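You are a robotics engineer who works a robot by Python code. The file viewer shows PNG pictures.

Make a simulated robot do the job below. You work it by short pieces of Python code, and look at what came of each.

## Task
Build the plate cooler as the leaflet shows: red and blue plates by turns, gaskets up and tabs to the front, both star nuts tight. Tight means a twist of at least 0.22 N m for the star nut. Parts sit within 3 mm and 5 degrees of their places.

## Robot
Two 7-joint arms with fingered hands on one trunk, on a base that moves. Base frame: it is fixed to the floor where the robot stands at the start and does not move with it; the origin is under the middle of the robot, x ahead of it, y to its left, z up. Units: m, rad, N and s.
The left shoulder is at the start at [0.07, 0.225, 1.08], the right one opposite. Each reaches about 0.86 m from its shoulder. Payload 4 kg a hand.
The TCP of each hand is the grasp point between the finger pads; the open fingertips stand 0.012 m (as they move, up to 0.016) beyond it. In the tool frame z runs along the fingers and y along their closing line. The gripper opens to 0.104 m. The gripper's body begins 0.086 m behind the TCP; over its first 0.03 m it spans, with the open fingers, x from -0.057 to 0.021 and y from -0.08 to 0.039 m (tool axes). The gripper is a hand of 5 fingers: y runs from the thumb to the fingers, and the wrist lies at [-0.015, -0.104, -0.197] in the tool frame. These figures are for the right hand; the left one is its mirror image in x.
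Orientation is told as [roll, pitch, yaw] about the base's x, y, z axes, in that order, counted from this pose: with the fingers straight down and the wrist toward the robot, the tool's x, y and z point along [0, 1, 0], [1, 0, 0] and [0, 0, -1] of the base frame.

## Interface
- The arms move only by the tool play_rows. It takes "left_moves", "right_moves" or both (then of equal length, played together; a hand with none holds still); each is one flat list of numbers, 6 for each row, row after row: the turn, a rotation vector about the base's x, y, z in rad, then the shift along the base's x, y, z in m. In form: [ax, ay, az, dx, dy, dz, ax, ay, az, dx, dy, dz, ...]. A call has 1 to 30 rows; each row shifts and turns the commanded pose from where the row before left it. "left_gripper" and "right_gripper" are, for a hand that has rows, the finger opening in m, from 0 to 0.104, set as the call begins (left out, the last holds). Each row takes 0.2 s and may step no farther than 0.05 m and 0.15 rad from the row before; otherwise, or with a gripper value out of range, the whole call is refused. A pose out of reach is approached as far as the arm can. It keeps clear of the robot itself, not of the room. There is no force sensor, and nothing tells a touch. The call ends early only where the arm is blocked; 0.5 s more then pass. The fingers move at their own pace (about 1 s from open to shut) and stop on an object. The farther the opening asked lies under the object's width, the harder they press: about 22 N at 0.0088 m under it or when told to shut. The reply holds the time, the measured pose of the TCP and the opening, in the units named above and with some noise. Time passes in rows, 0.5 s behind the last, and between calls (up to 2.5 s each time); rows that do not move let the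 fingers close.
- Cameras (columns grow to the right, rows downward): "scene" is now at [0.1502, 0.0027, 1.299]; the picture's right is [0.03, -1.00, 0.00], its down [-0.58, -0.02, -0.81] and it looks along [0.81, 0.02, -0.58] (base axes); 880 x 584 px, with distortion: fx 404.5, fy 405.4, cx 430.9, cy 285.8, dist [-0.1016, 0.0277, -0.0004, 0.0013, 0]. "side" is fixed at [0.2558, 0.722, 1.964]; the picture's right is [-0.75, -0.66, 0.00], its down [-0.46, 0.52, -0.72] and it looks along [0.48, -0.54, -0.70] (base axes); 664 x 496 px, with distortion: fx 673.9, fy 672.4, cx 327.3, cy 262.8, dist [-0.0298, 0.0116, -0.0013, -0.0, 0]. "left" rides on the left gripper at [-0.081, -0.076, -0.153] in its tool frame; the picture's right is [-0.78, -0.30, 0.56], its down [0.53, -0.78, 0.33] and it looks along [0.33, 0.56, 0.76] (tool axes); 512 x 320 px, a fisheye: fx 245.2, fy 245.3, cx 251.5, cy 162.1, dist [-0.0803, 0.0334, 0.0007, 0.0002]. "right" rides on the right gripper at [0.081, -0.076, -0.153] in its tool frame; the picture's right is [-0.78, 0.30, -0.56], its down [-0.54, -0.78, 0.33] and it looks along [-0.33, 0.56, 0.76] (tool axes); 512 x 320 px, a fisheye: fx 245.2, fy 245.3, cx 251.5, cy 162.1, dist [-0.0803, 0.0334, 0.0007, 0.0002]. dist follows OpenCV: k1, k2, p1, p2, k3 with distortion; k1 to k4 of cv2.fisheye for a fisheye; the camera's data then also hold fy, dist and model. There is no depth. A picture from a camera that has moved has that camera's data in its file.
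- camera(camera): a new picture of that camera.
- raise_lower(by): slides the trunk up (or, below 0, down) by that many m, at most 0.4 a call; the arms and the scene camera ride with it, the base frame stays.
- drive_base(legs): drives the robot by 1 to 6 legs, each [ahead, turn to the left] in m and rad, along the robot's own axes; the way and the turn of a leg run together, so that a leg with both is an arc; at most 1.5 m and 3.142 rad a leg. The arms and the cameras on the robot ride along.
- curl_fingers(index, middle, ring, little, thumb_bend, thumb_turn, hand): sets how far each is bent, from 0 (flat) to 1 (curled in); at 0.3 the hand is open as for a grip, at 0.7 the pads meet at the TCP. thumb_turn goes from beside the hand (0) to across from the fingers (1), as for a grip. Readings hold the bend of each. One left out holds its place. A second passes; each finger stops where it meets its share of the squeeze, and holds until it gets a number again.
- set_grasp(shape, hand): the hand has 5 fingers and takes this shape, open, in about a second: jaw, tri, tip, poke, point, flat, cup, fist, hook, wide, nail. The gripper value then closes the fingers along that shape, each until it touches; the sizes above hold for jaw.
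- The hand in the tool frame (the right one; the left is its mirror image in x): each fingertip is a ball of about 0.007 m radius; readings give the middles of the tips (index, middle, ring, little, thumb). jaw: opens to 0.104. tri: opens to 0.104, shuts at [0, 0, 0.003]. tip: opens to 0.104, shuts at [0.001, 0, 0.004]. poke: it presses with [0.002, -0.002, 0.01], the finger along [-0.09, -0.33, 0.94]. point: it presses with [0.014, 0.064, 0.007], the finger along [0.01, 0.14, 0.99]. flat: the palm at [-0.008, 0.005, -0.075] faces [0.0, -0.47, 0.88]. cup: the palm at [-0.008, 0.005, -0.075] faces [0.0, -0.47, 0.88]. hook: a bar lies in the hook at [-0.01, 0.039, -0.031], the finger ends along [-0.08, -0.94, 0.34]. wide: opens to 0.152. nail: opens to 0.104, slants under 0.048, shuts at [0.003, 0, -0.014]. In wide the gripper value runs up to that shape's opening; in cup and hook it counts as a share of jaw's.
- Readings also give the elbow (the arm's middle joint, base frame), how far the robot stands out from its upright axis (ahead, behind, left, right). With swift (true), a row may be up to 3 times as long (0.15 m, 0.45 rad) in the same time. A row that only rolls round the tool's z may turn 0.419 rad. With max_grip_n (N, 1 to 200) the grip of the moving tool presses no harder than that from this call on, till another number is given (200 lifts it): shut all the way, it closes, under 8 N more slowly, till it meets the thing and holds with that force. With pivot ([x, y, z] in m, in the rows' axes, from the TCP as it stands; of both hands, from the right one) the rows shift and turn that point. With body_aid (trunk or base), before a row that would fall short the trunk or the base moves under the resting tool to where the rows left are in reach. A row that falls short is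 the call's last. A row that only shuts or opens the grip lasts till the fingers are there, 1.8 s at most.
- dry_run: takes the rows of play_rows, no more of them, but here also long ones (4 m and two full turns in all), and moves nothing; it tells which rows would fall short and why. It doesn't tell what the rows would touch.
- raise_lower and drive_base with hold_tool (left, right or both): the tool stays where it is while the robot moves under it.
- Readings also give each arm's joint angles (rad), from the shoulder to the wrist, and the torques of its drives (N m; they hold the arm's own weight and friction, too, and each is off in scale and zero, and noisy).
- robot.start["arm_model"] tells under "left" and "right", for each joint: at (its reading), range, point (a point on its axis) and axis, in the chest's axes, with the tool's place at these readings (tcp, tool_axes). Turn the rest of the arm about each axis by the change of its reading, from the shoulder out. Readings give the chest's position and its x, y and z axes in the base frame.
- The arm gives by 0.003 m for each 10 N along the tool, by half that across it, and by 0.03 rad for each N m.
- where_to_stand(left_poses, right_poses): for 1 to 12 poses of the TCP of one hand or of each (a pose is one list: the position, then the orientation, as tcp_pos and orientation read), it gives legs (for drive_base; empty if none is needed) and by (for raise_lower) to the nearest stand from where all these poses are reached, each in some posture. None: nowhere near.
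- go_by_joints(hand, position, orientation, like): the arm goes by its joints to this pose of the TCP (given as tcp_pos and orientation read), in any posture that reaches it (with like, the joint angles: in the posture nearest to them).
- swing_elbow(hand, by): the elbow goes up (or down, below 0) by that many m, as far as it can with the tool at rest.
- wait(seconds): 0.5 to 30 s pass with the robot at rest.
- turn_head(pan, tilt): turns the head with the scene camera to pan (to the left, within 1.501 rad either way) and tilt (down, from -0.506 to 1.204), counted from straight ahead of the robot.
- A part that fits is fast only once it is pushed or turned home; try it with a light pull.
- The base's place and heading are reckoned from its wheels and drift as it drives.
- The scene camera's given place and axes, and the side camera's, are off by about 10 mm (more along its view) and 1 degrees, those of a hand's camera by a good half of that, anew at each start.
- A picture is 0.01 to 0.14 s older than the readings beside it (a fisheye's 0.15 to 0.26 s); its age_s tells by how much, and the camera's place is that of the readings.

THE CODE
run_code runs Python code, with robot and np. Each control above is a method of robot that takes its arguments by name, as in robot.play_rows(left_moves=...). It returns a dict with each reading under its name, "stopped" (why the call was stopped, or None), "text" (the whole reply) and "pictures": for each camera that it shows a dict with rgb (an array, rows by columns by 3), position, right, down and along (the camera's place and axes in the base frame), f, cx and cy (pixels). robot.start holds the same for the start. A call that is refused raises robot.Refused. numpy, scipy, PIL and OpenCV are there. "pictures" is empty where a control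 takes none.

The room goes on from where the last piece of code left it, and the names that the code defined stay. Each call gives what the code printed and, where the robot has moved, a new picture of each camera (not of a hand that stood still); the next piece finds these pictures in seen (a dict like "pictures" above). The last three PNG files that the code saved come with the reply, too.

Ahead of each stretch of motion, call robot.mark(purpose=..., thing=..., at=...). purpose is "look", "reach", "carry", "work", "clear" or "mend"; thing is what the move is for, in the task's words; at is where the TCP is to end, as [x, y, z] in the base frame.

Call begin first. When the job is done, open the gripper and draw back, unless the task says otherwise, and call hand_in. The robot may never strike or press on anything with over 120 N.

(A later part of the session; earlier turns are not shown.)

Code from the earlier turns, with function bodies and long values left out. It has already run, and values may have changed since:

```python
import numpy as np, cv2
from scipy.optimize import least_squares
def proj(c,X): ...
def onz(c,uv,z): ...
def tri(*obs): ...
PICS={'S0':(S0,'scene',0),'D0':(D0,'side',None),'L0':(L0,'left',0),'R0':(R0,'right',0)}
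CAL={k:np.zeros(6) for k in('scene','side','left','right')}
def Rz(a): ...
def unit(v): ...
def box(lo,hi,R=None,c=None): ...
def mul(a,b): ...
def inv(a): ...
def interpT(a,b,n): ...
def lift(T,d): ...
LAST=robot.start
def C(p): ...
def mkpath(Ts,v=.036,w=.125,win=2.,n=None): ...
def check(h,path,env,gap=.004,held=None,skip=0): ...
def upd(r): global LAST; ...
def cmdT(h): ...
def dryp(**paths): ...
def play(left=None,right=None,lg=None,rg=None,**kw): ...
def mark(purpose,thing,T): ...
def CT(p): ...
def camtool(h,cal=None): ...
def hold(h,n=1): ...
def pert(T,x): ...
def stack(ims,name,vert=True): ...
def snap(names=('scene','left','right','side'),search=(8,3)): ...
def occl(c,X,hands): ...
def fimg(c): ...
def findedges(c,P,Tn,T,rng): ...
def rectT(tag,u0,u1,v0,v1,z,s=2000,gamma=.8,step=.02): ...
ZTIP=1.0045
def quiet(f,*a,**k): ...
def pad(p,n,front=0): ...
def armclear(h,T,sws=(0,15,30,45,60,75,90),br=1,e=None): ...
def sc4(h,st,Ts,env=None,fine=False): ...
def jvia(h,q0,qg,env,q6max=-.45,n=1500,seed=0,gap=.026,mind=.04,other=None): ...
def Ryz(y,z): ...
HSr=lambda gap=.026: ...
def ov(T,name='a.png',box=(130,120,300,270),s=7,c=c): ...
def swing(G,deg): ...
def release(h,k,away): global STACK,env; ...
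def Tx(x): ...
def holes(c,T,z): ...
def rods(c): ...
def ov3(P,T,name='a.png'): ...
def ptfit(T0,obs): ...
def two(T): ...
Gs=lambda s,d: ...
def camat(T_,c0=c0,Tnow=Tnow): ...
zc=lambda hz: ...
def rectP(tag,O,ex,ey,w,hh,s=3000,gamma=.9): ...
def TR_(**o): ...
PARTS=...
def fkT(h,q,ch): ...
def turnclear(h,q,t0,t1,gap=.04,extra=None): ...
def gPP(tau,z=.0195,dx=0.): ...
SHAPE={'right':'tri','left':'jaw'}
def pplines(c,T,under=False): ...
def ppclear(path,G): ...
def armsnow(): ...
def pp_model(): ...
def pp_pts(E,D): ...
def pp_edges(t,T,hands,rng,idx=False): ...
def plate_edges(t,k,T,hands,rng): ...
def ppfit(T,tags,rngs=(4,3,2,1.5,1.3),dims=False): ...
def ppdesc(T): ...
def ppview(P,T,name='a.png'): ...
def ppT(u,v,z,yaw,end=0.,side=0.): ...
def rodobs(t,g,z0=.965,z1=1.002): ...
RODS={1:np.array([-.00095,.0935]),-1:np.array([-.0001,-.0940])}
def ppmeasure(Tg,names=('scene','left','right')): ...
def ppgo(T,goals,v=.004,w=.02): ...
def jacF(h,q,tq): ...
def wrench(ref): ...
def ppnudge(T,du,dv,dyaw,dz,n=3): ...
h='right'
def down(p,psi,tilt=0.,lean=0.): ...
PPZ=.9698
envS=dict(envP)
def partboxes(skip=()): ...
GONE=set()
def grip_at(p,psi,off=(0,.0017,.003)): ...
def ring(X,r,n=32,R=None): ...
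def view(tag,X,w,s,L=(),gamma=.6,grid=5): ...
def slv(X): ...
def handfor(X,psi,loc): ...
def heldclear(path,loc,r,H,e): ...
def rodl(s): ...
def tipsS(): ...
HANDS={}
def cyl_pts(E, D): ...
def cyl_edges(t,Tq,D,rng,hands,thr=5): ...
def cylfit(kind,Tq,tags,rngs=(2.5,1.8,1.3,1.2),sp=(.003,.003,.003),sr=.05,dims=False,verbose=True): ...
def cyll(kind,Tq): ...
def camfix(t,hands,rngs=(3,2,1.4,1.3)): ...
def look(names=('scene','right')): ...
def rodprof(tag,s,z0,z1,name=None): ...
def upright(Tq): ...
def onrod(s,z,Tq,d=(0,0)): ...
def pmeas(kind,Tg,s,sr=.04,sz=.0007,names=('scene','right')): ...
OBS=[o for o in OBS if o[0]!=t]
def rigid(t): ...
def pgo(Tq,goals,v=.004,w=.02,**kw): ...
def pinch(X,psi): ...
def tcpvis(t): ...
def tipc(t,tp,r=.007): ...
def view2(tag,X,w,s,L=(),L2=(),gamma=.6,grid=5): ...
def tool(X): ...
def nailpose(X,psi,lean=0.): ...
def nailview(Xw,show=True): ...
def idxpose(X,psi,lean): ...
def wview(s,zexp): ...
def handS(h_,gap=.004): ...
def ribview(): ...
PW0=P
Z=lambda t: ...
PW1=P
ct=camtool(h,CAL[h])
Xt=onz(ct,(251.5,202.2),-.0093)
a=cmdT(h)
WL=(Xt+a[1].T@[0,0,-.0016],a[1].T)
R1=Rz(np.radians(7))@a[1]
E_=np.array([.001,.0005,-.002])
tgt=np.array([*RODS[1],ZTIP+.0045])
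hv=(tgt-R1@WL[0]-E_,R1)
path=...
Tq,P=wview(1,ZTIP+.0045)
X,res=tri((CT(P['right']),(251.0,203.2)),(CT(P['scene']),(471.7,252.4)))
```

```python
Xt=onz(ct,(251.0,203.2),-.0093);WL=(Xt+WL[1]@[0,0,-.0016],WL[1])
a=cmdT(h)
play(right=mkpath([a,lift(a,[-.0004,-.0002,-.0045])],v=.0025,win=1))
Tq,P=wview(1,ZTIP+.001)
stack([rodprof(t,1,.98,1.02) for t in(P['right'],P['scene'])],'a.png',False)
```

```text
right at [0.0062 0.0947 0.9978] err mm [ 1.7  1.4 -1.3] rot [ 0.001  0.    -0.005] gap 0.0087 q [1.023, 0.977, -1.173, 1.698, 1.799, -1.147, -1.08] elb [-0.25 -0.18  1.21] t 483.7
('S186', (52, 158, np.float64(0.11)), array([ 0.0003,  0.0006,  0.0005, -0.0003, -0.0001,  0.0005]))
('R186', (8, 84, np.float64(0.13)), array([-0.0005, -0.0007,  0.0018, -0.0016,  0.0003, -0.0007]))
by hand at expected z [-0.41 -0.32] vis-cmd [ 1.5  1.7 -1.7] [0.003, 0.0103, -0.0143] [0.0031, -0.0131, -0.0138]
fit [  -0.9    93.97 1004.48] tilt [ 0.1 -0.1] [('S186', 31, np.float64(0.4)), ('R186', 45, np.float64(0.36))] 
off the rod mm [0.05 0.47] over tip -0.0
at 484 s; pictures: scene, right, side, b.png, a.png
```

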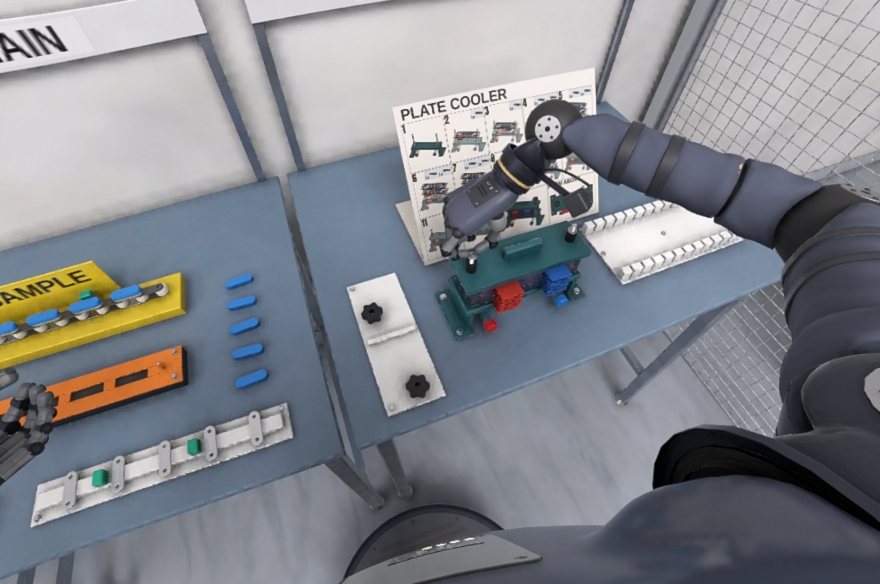

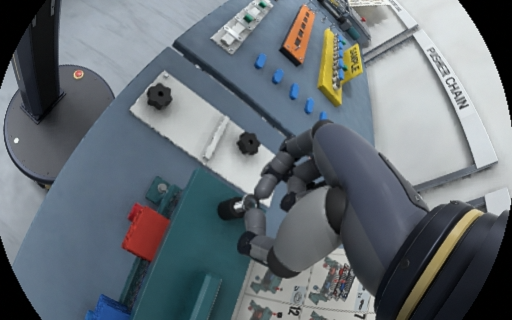

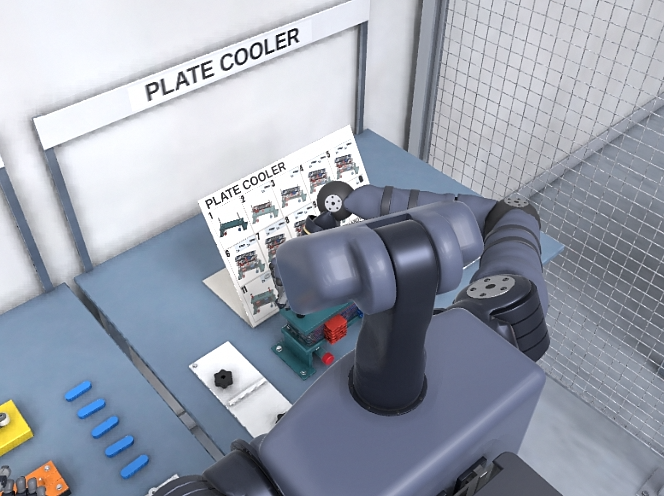

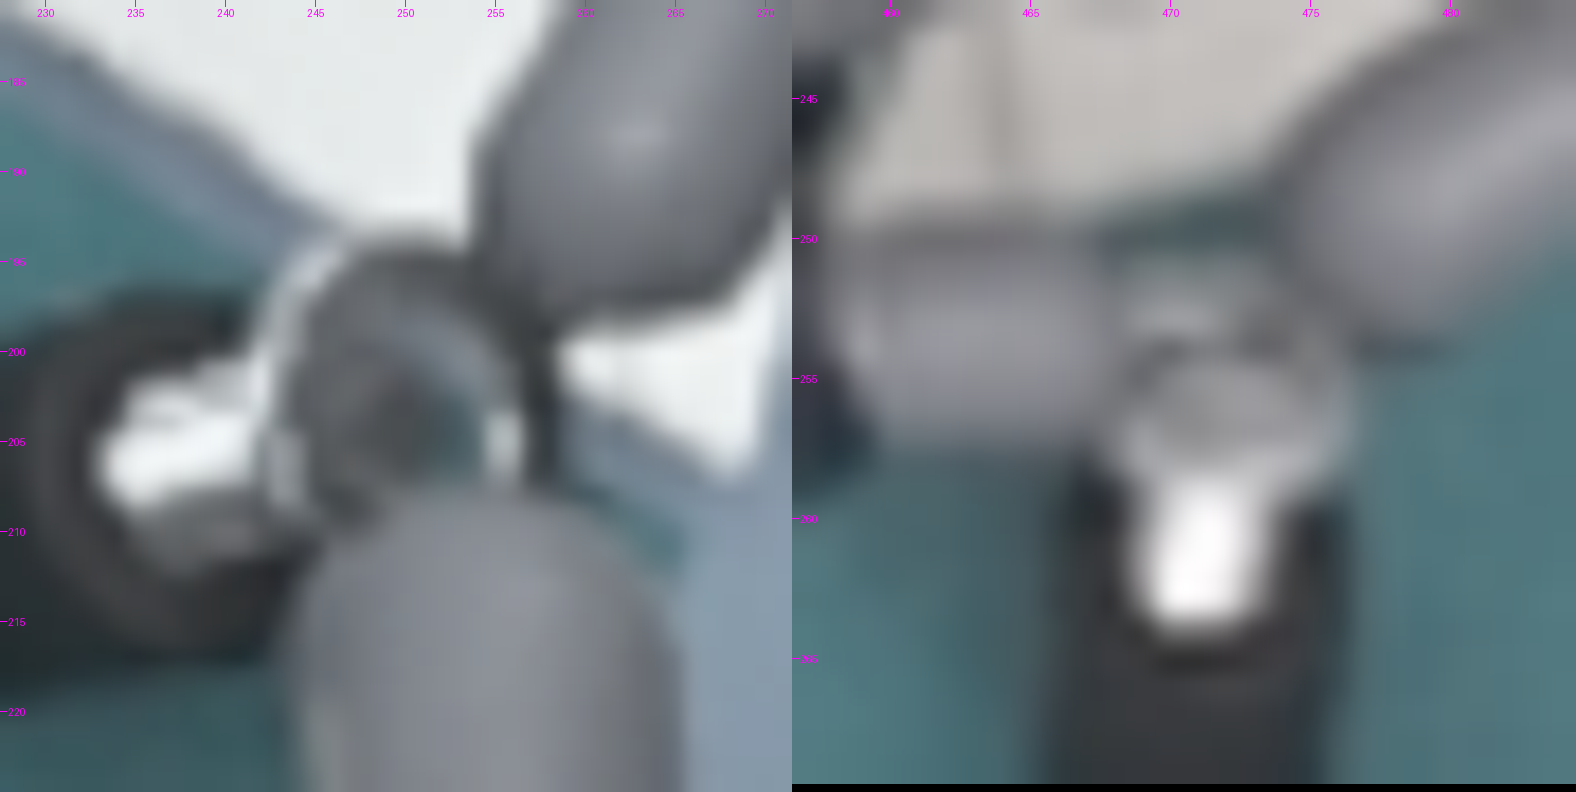

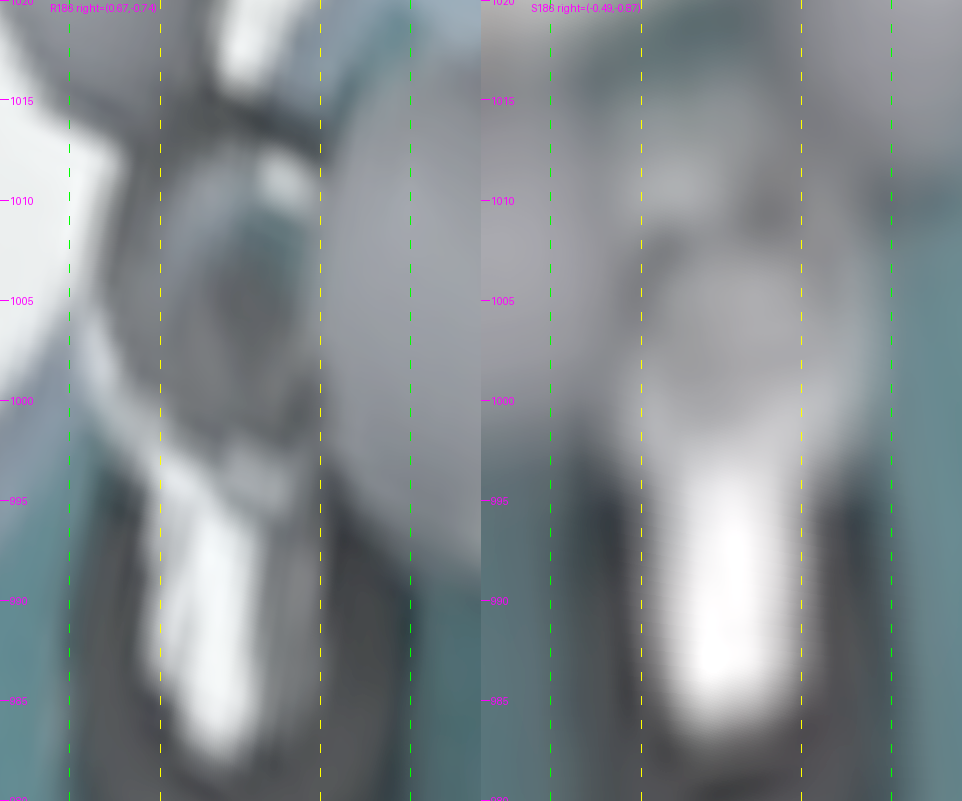

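```python
a=cmdT(h)
play(right=mkpath([a,lift(a,[-.0003,-.0001,-.0007]),lift(a,[-.0003,-.0001,-.0055])],v=[.0008,.0022],win=1))
Tq,P=wview(1,ZTIP-.005)
```

```text
right at [0.0048 0.0953 0.9916] err mm [ 0.6  2.1 -2. ] rot [ 0.001  0.    -0.004] gap 0.0071 q [1.012, 0.977, -1.175, 1.695, 1.796, -1.138, -1.089] elb [-0.25 -0.18  1.21] t 485.2
('S187', (54, 160, np.float64(0.1)), array([ 0.0006,  0.0005,  0.0006, -0.0005, -0.0003,  0.0005]))
('R187', (8, 91, np.float64(0.18)), array([ 0.0003, -0.0024,  0.0007, -0.0014, -0.001 , -0.0011]))
by hand at expected z [-0.58 -1.14] vis-cmd [ 1.6  0.9 -2. ] [0.0046, 0.0099, -0.0132] [0.0029, -0.0136, -0.0144]
fit [ -1.56  92.81 998.69] tilt [ 0.  -0.1] [('S187', 22, np.float64(0.41)), ('R187', 40, np.float64(0.33))] 
off the rod mm [-0.61 -0.69] over tip -5.8
at 485 s; pictures: scene, right, side, a.png, b.png
```

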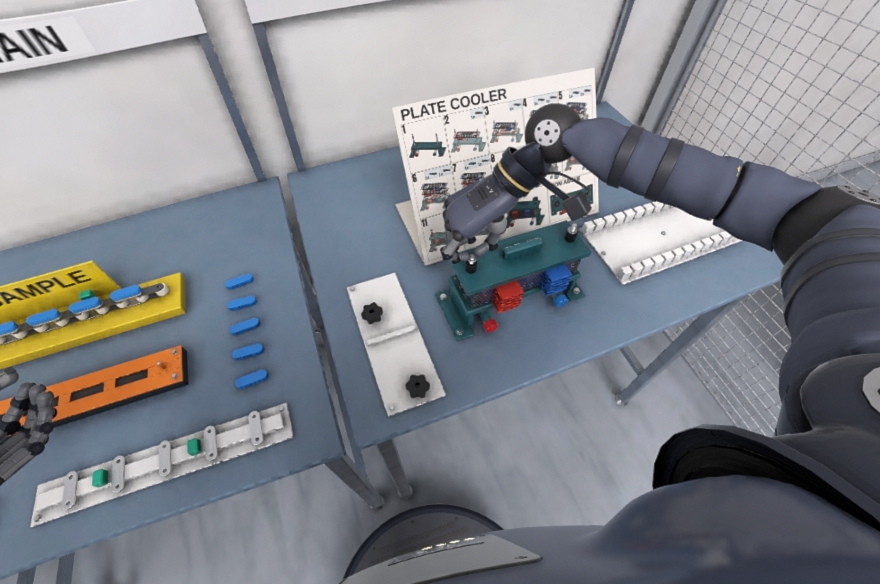

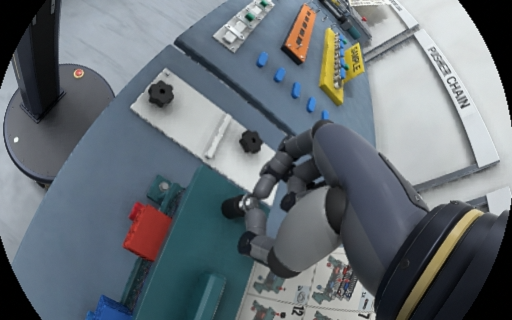

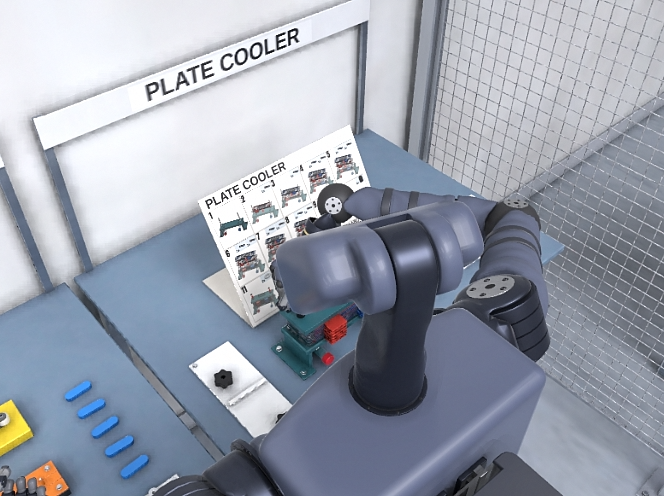

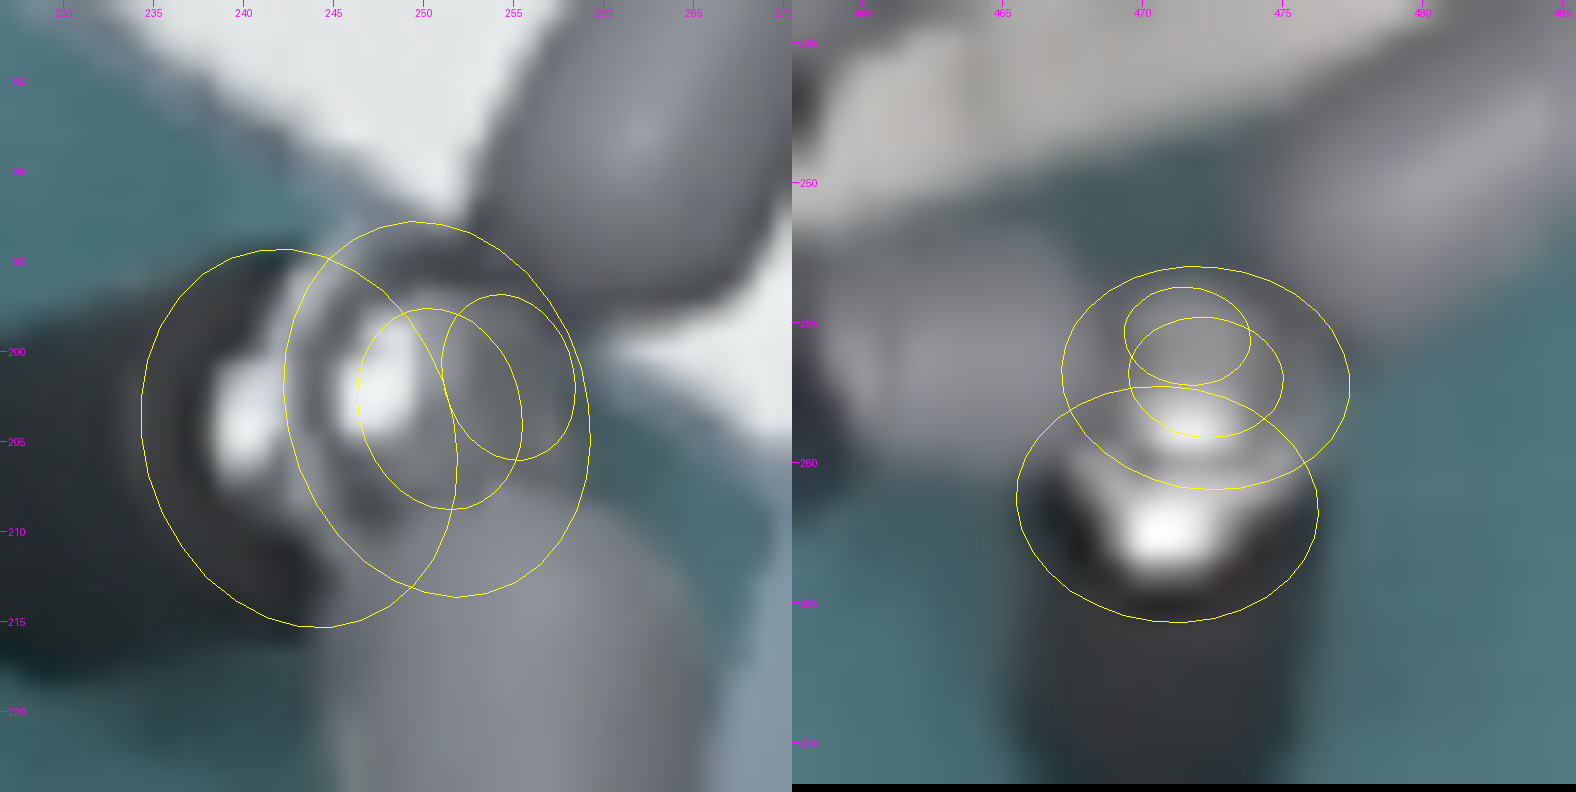

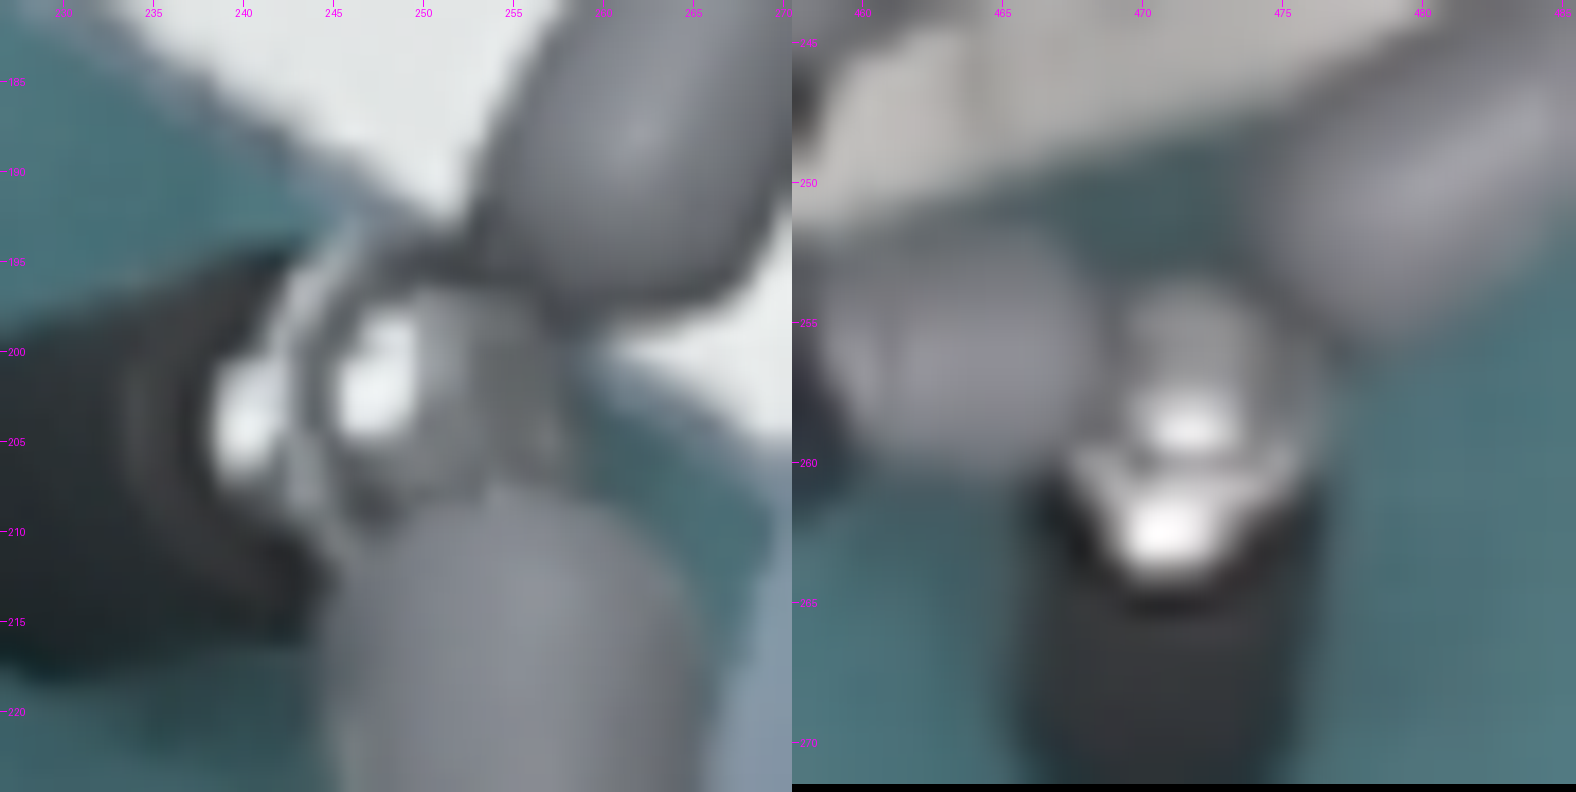

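```python
a=cmdT(h);mark('clear','washer',lift(a,[0,0,.03]))
play(right=hold(h,1),rg=.026)
P=look();X=np.array([*RODS[1],PPZ+.02]);Tw=(X,np.eye(3));L=cyll('w',Tw)
stack([view(P['right'],X,22,18,L,.7),view(P['scene'],X,14,28,L,.7)],'a.png',False)
X=np.array([*RODS[-1],PPZ+.02]);stack([view(P['scene'],X,14,28,[],.7),view(P['scene'],np.array([*RODS[1],PPZ+.02]),14,28,[],.7)],'b.png',False)
```

```text
right at [0.0047 0.0952 0.9917] err mm [ 0.5  2.  -1.9] rot [ 0.001  0.    -0.005] gap 0.0255 q [1.012, 0.977, -1.175, 1.696, 1.796, -1.136, -1.087] elb [-0.25 -0.18  1.21] t 486.6
('S188', (54, 160, np.float64(0.1)), array([ 0.0009,  0.0006,  0.0006, -0.0003, -0.0003,  0.0006]))
('R188', (8, 91, np.float64(0.09)), array([ 0.0095, -0.0033,  0.0018, -0.0028, -0.0056, -0.0012]))
at 487 s; pictures: scene, right, side, a.png, b.png
```

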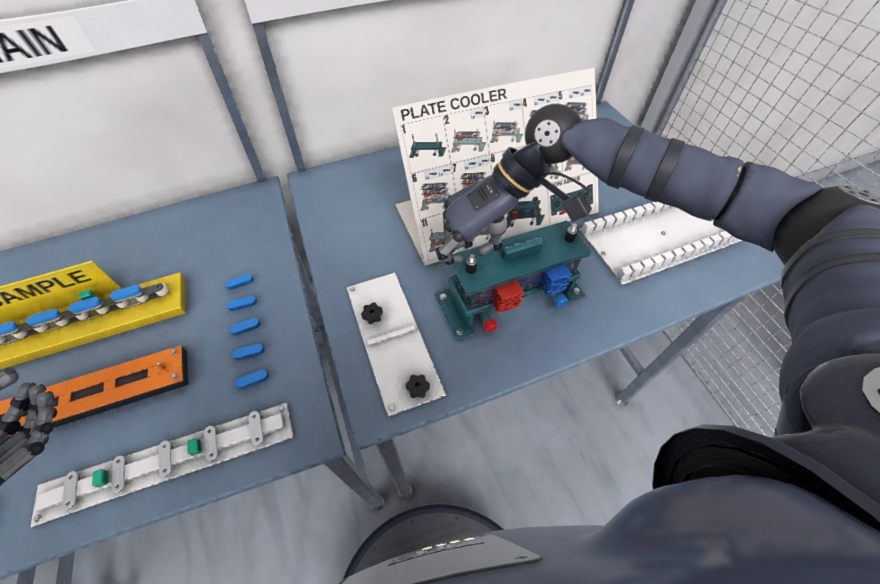

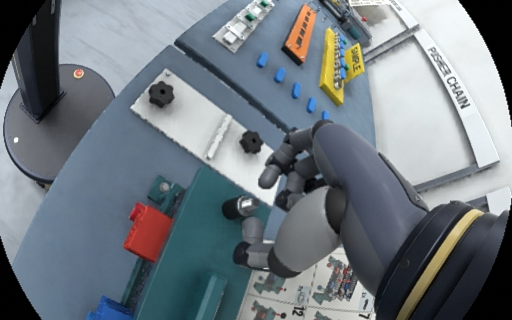

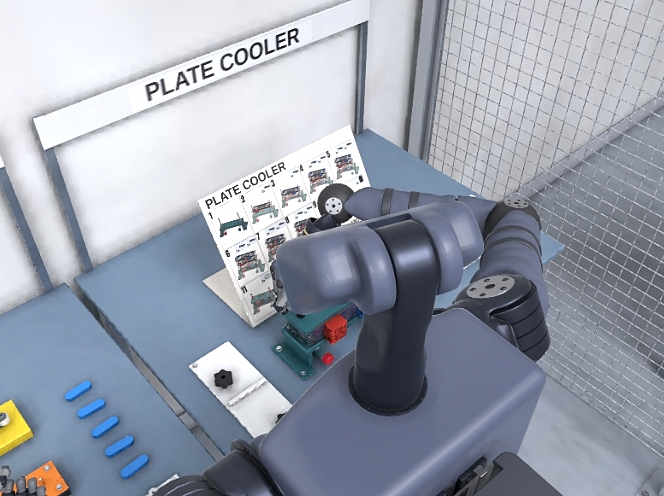

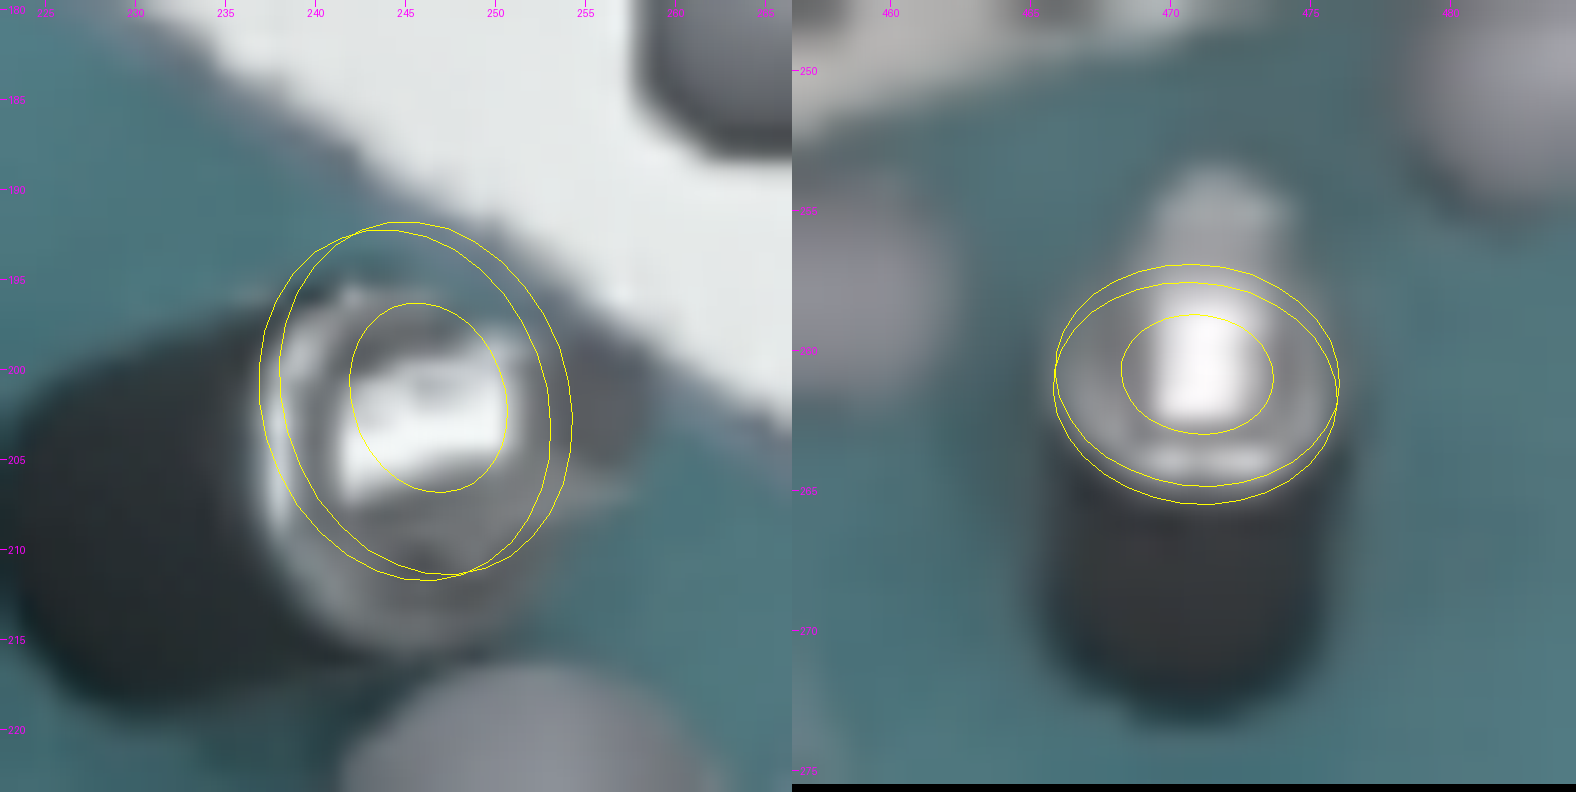

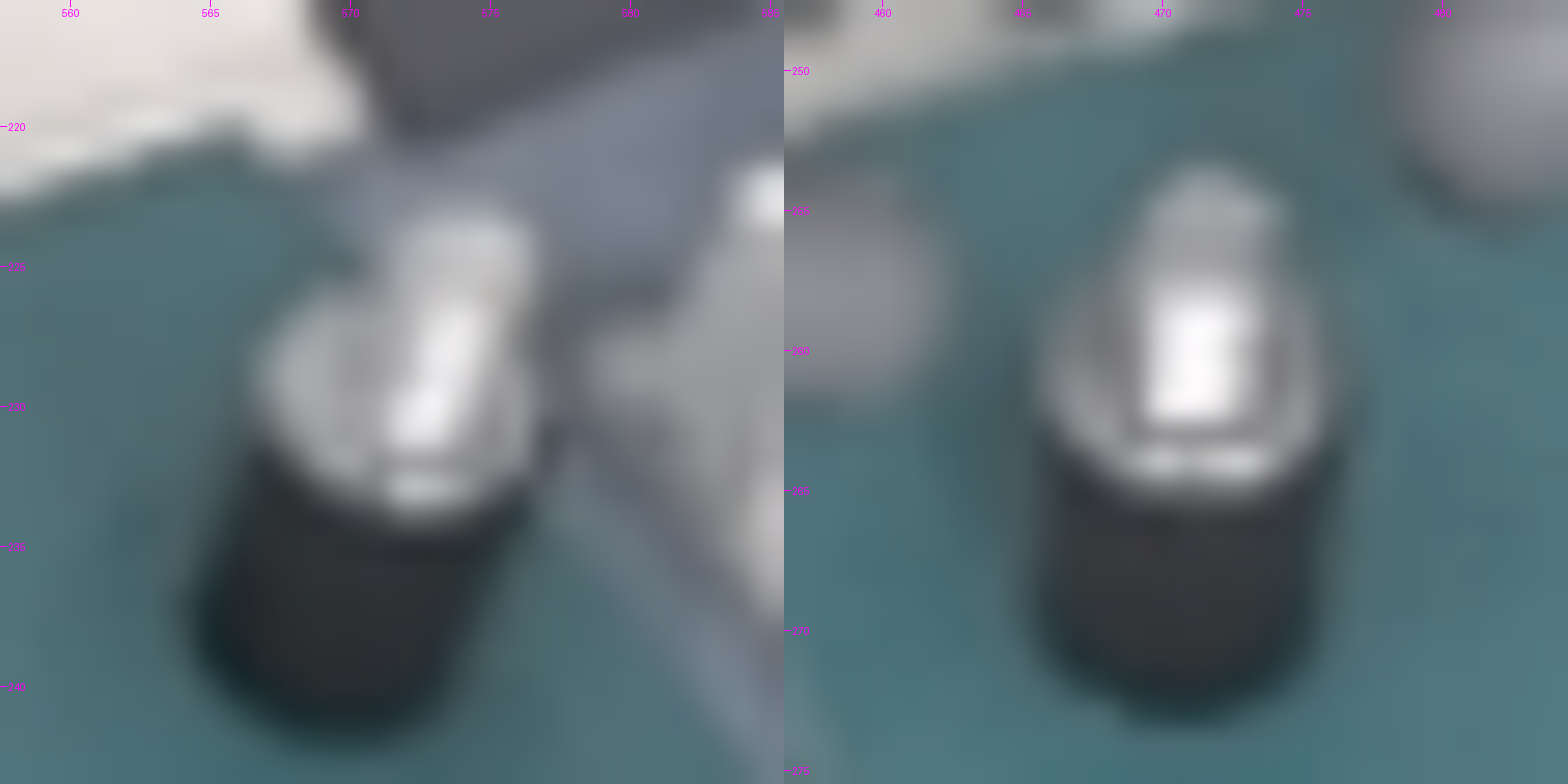

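```python
envS['wshL']=box([RODS[1][0]-.008,RODS[1][1]-.008,PPZ+.02],[RODS[1][0]+.008,RODS[1][1]+.008,PPZ+.0216])
ims=[rectT(t,X[0]-.03,X[0]+.03,X[1]-.03,X[1]+.03,.8705,10000,.45,.01) for t,X in(('R148',PARTS['nN']),('R154',PARTS['nF']),('R181',PARTS['nN']))]
stack(ims,'a.png',False)
best=[]
for t in PICS:
    try: c=CT(t)
    except Exception: continue
    for k in('nF','nN'):
        d=PARTS[k]-c['position'];L=np.linalg.norm(d);el=np.degrees(np.arcsin(-d[2]/L));u=proj(c,PARTS[k])[0]
        if d@c['along']>.2*L and 15<u[0]<c['rgb'].shape[1]-15 and 15<u[1]<c['rgb'].shape[0]-15 and el<48: best.append((round(L/c['f']*1e3,2),round(el),t,k))
best.sort();print(best[:14])
stack([view(t,PARTS[k]-[0,0,.008],int(32/r_),300/(2*int(32/r_)),[],.4) for r_,el,t,k in best[:6]],'b.png',False)
```

```text
[(np.float64(0.82), 45, 'R162', 'nF'), (np.float64(0.82), 45, 'R163', 'nF'), (np.float64(0.86), 39, 'R181', 'nF'), (np.float64(0.86), 39, 'R182', 'nF'), (np.float64(0.89), 41, 'R183', 'nF'), (np.float64(0.91), 42, 'R180', 'nF'), (np.float64(0.94), 45, 'R184', 'nF'), (np.float64(1.04), 37, 'R149', 'nF'), (np.float64(1.11), 42, 'R148', 'nF'), (np.float64(1.15), 46, 'L46', 'nF'), (np.float64(1.15), 46, 'L48', 'nF'), (np.float64(1.15), 46, 'L49', 'nF'), (np.float64(1.15), 46, 'L50', 'nF'), (np.float64(1.15), 46, 'L51', 'nF')]
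at 487 s; pictures: a.png, b.png
```

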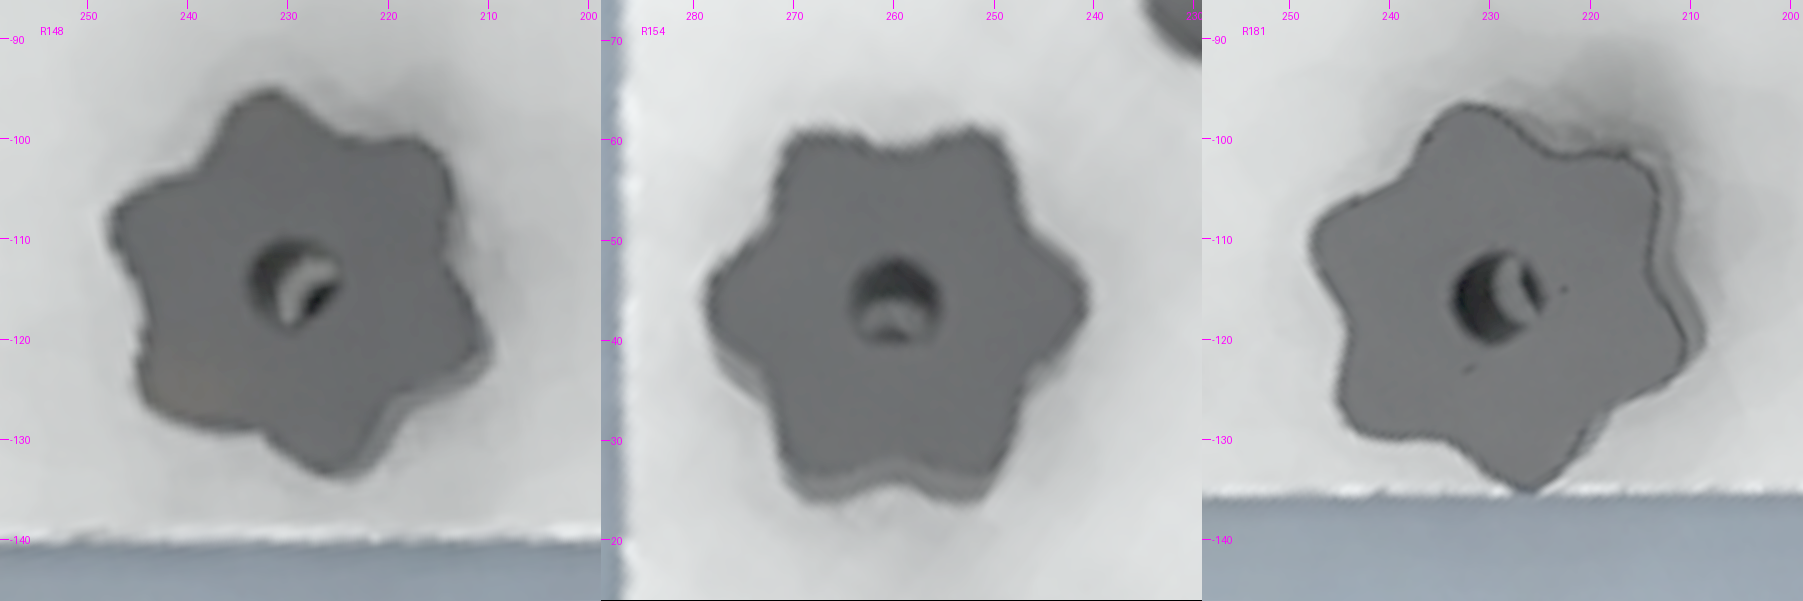

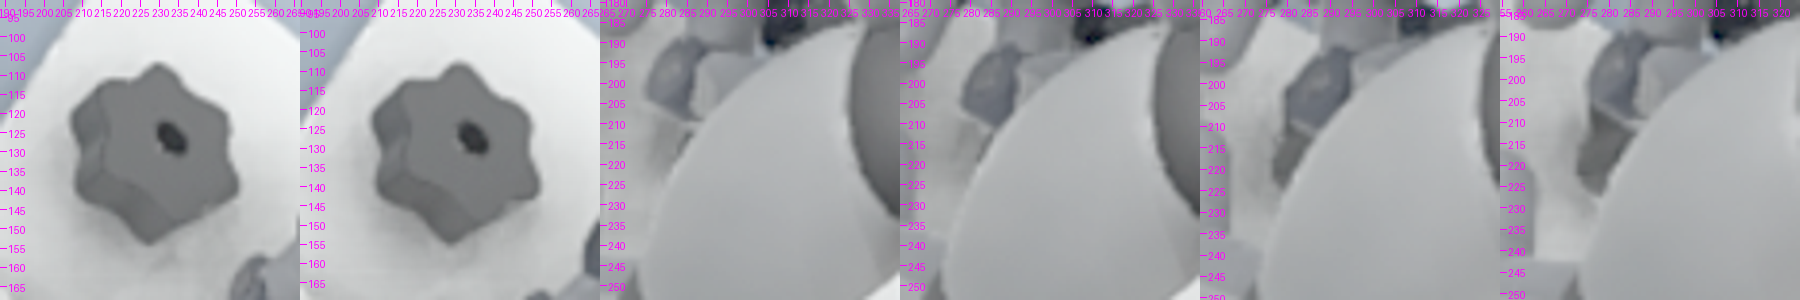

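```python
ND=dict(r0=.01735,r1=.00205,t=.010,Ri=.0046,r2=0.)
NH=.0215
def nut_pts(E,D):
    # frame: origin at the top centre, x toward a lobe
    k,a=E.T;rr=lambda a:np.where(k==1,D['Ri'],D['r0']+D['r1']*np.cos(6*a)+D['r2']*np.cos(12*a));f=lambda a:np.c_[rr(a)*np.cos(a),rr(a)*np.sin(a),np.where(k==2,-D['t'],0.)]
    P_=f(a);return P_,unit(f(a+1e-4)-P_)
def nut_edges(t,Tq,D,rng,hands,thr=6,bore=True):
    c=CT(t);c['_f']=fimg(PICS[t][0]);cp=Tq[1].T@(c['position']-Tq[0]);n=96 if t[0] in'RL' else 60;A_=np.linspace(0,2*np.pi,n,endpoint=False)
    E=np.c_[0*A_,A_];P_,Tn=nut_pts(E,D);N_=np.c_[Tn[:,1],-Tn[:,0]];d=unit(cp[:2]-P_[:,:2]);s=(N_*d).sum(1);rad=(unit(P_[:,:2])*d).sum(1)
    E[:,0]=np.where(s>0,2,0);E=E[(s*rad>0)]
    if bore: E=np.r_[E,np.c_[np.ones(n//4),A_[::4]]]
    P_,Tn=nut_pts(E,D);X=P_@Tq[1].T+Tq[0]
    if hands is not None:
        ok=~occl(c,X+unit(c['position']-X)*.002,hands);E,P_,Tn=E[ok],P_[ok],Tn[ok]
    q,nn,st=findedges(c,P_,Tn,Tq,rng);ok=st>thr
    return E[ok],q[ok],nn[ok],np.clip(st[ok]/25,0,1)
def nutdesc(Tq): return 'top %s lobe %.1f tilt %s'%((Tq[0]*1e3).round(2),np.degrees(np.arctan2(Tq[1][1,0],Tq[1][0,0])),np.degrees(Tq[1][:2,2]).round(1))
def nutfit(Tq,tags,rngs=(3,2,1.5,1.2),sp=(.003,.003,.003),sr=.05,sy=.3,dims=False,verbose=True,bore=True):
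    D=dict(ND);T0=Tq;x=np.zeros(11)
    for rng in rngs:
        Dm={k_:D[k_]+x[6+i] for i,k_ in enumerate(D)};Ds=[(CT(t),nut_edges(t,pert(T0,x[:6]),Dm,rng,HANDS.get(t),bore=bore)) for t in tags]
        def rs(x):
            p,R=pert(T0,x[:6]);Dm={k_:D[k_]+x[6+i] for i,k_ in enumerate(D)};return [((proj(c,nut_pts(e[0],Dm)[0]@R.T+p)-e[1])*e[2]).sum(1) if len(e[0]) else np.zeros(0) for c,e in Ds]
        s=least_squares(lambda x:np.r_[np.concatenate([r*d[1][3] for r,d in zip(rs(x),Ds)])/.3,x[:3]/[sr,sr,sy],x[3:6]/np.array(sp),x[6:]/(.002 if dims else 1e-6)],x,loss='cauchy',f_scale=1.5,x_scale=.001);x=s.x
    Tq=pert(T0,x[:6]);nutfit.cost=[(len(r),float(np.median(abs(r)).round(2)) if len(r) else 9) for r in rs(x)]
    if verbose: print(nutdesc(Tq),tags,nutfit.cost,{k_:round(float(D[k_]+x[6+i])*1e3,2) for i,k_ in enumerate(D)} if dims else '')
    return Tq
def nutl(Tq):
    A_=np.linspace(0,2*np.pi,73);return [nut_pts(np.c_[0*A_+k,A_],ND)[0]@Tq[1].T+Tq[0] for k in(0,1,2)]
NT={'nF':(PARTS['nF'].copy(),Rz(np.radians(30))),'nN':(PARTS['nN'].copy(),Rz(np.radians(10)))}
for t,k in(('R162','nF'),('R161','nF'),('R154','nF'),('R148','nN'),('R181','nN'),('S188','nF'),('S188','nN'),('D160','nF')):
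    HANDS.pop(t,None);nutfit(NT[k],[t],sp=(.003,.003,1e-5),sr=1e-4,dims=True)
for k in NT: nutfit(NT[k],['S188','S179','D160','R150','R152','R185','R186'],sr=1e-4)
```

```text
top [ 43.82 259.07 870.5 ] lobe 30.1 tilt [ 0. -0.] ['R162'] [(104, 0.15)] {'r0': 17.18, 'r1': 1.99, 't': 13.01, 'Ri': 3.67, 'r2': 0.08}
top [ 43.69 258.9  870.5 ] lobe 30.2 tilt [ 0. -0.] ['R161'] [(105, 0.11)] {'r0': 17.29, 'r1': 1.87, 't': 12.93, 'Ri': 3.63, 'r2': 0.04}
top [ 43.84 259.83 870.5 ] lobe 30.4 tilt [-0.  0.] ['R154'] [(109, 0.11)] {'r0': 17.41, 'r1': 1.96, 't': 11.82, 'Ri': 4.43, 'r2': -0.0}
top [-114.05  229.52  870.5 ] lobe 10.2 tilt [0. 0.] ['R148'] [(106, 0.12)] {'r0': 17.33, 'r1': 2.01, 't': 13.19, 'Ri': 4.2, 'r2': 0.05}
top [-115.76  229.27  870.5 ] lobe 10.4 tilt [-0.  0.] ['R181'] [(100, 0.12)] {'r0': 17.7, 'r1': 2.06, 't': 12.42, 'Ri': 4.39, 'r2': -0.0}
top [ 43.53 259.26 870.5 ] lobe 29.9 tilt [0. 0.] ['S188'] [(74, 0.09)] {'r0': 16.96, 'r1': 1.81, 't': 12.79, 'Ri': 3.32, 'r2': 0.12}
top [-116.36  228.81  870.5 ] lobe 10.0 tilt [-0.  0.] ['S188'] [(72, 0.09)] {'r0': 17.43, 'r1': 1.9, 't': 11.23, 'Ri': 3.86, 'r2': 0.07}
top [ 43.47 259.19 870.5 ] lobe 30.4 tilt [ 0. -0.] ['D160'] [(63, 0.1)] {'r0': 17.48, 'r1': 1.67, 't': 12.34, 'Ri': 3.42, 'r2': 0.08}
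top [ 42.42 259.27 870.11] lobe 30.3 tilt [-0. -0.] ['S188', 'S179', 'D160', 'R150', 'R152', 'R185', 'R186'] [(73, 0.21), (69, 0.21), (60, 0.31), (104, 0.2), (106, 0.28), (114, 0.29), (106, 0.31)] 
top [-116.45  228.6   869.97] lobe 9.9 tilt [-0. -0.] ['S188', 'S179', 'D160', 'R150', 'R152', 'R185', 'R186'] [(71, 0.2), (69, 0.2), (19, 0.5), (109, 0.32), (103, 0.32), (111, 0.22), (109, 0.32)]
at 487 s; pictures: none, as the robot has not moved
```

```python
ND.update(r0=.01735,r1=.00198,t=.0128,Ri=.004)
NT={'nF':(np.array([.0437,.2592,.8705]),Rz(np.radians(30.2))),'nN':(np.array([-.1162,.2288,.8705]),Rz(np.radians(10.1)))}
gN=pinch(NT['nF'][0]+[.0006,0,-.006],0);hov=lift(gN,[0,0,.035]);a=cmdT(h);I=interpT(a,gN,10)
path=mkpath([a,lift(a,[0,0,.03]),(np.array([.02,.18,1.02]),I[4][1]),(np.array([.04,.25,.96]),I[9][1]),hov],v=[.016,.036,.036,.025],w=.14,win=2)
e=dict(envS,**partboxes())
print(len(path),check(h,path,e,.026),check(h,path,e,.026,skip=4),dryp(right=path+[gN]))
print(min([armclear(h,x,(55,),e=envS)[0] for x in path+[gN]],key=lambda x:x[1]))
mark('reach','star nut',gN)
play(right=path)
upd(robot.set_grasp(shape='tri',hand=h));SHAPE[h]='tri'
P=quiet(snap,('scene','right'));t=P['right'];HANDS[t]=[tipsS()];Tv=tcpvis(t);print(len([o for o in OBS if o[0]==t]),((Tv[0]-cmdT(h)[0])*1e3).round(1),LAST['right_fingertips'])
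Tq=nutfit(NT['nF'],[t],sp=(.003,.003,1e-5),sr=1e-4)
stack([view(t,Tq[0],40,10,nutl(Tq),.5)],'a.png')
```

```text
19 ((np.float64(0.0092), 'rodL', 1), (9, None, 0)) ((np.float64(0.0243), 'rodL', 5), (9, None, 0)) every row is in reach
(55, 0.082, 'ppl', 0.66)
right at [0.0466 0.2609 0.9019] err mm [ 2.8  1.5 -1.4] rot [-0.003  0.003  0.002] gap 0.0255 q [0.819, 0.415, -1.326, 1.754, 0.229, -1.395, 1.239] elb [-0.19 -0.03  1.1 ] t 490.6
20 [ 2.   1.  -2.3] [[0.0075, 0.0573, 0.0031], [-0.0081, 0.0563, 0.0036], [-0.0247, -0.0069, -0.0562], [-0.0361, -0.0087, -0.0619], [0.0015, -0.0591, 0.0024]]
top [ 43.96 259.68 870.5 ] lobe 30.2 tilt [-0. -0.] ['R189'] [(111, 0.14)]
at 492 s; pictures: scene, right, side, a.png
```

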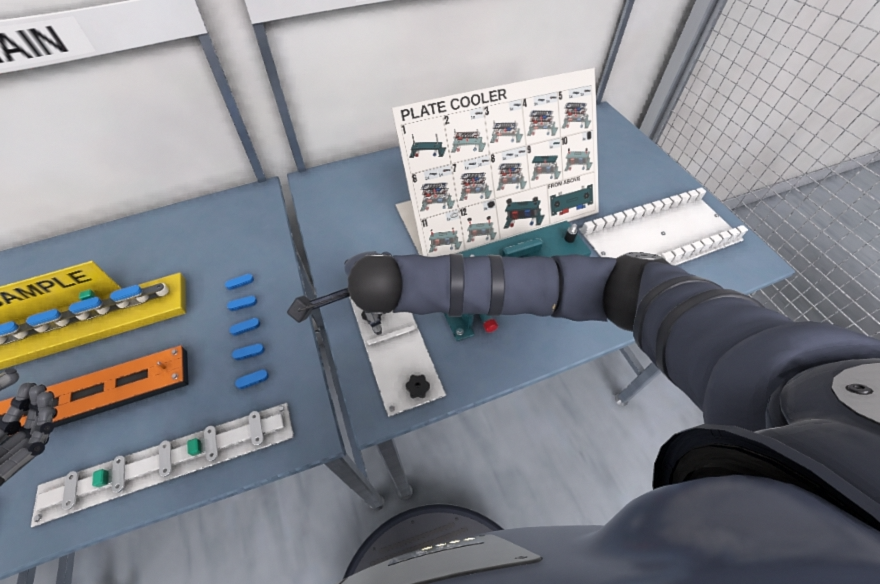

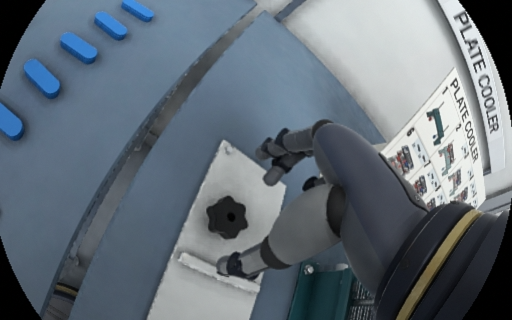

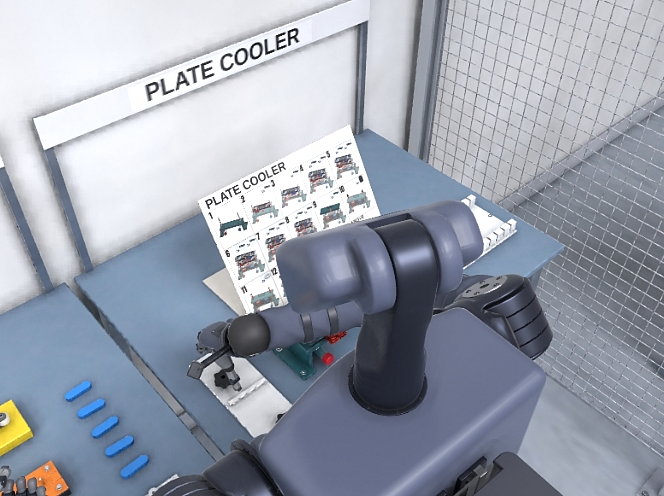

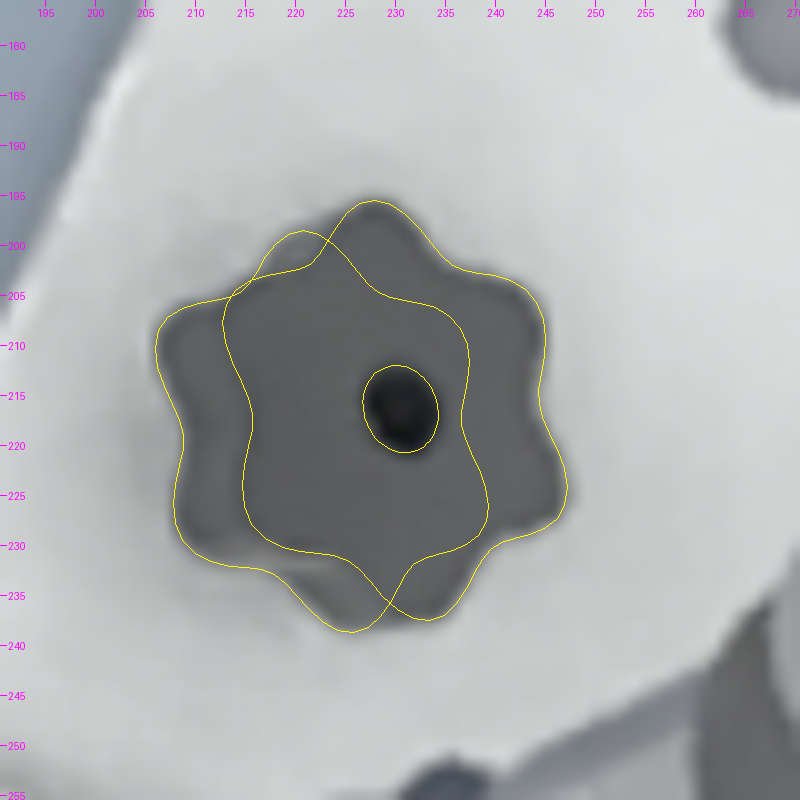

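```python
g=lift(pinch(NT['nF'][0]+[.0006,.0002,-.006],0),[-.0018,-.0008,.0018])
mark('reach','star nut',g)
play(right=pad(mkpath([cmdT(h),g],v=.009,win=1),6,front=1),rg=.048,max_grip_n=200)
play(right=hold(h,1),rg=0.,max_grip_n=15)
print(LAST['right_fingertips'],LAST['right_bend'])
P=quiet(snap,('right',));t=P['right'];HANDS[t]=[tipsS()];Tv=tcpvis(t);print(len([o for o in OBS if o[0]==t]),((Tv[0]-cmdT(h)[0])*1e3).round(1))
Tq=nutfit(NT['nF'],[t],sp=(.003,.003,5e-4),sr=.02);NL=mul(inv(Tv),Tq);print(NL[0],NL[1].round(3))
stack([view(t,Tq[0],40,10,nutl(Tq),.5),view(t,Tq[0],40,10,[],.5)],'a.png',False)
```

```text
right at [0.0444 0.2602 0.868 ] err mm [ 2.4  1.4 -2.1] rot [-0.003  0.003  0.002] gap 0.0487 q [0.784, 0.407, -1.363, 1.689, 0.183, -1.325, 1.271] elb [-0.2  -0.03  1.09] t 494.2
right at [0.0446 0.2602 0.8679] err mm [ 2.6  1.4 -2.2] rot [-0.003  0.003  0.002] gap 0.0292 q [0.784, 0.407, -1.363, 1.688, 0.183, -1.323, 1.271] elb [-0.2  -0.03  1.09] t 495.5
[[0.0083, 0.0206, 0.0041], [-0.0089, 0.022, 0.0038], [-0.0254, -0.0073, -0.0558], [-0.0356, -0.0079, -0.0632], [0.0007, -0.0236, 0.0032]] [0.59, 0.59, 0.96, 0.97, 0.58, 1.0]
22 [ 1.1  1.  -1.5]
top [ 41.47 258.66 870.94] lobe 30.7 tilt [ 0.4 -0.5] ['R190'] [(82, 0.11)] 
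[-0.0012 -0.0016 -0.0023] [[ 0.507  0.86  -0.054]
 [ 0.862 -0.505  0.042]
 [ 0.009 -0.068 -0.998]]
at 496 s; pictures: scene, right, side, a.png
```

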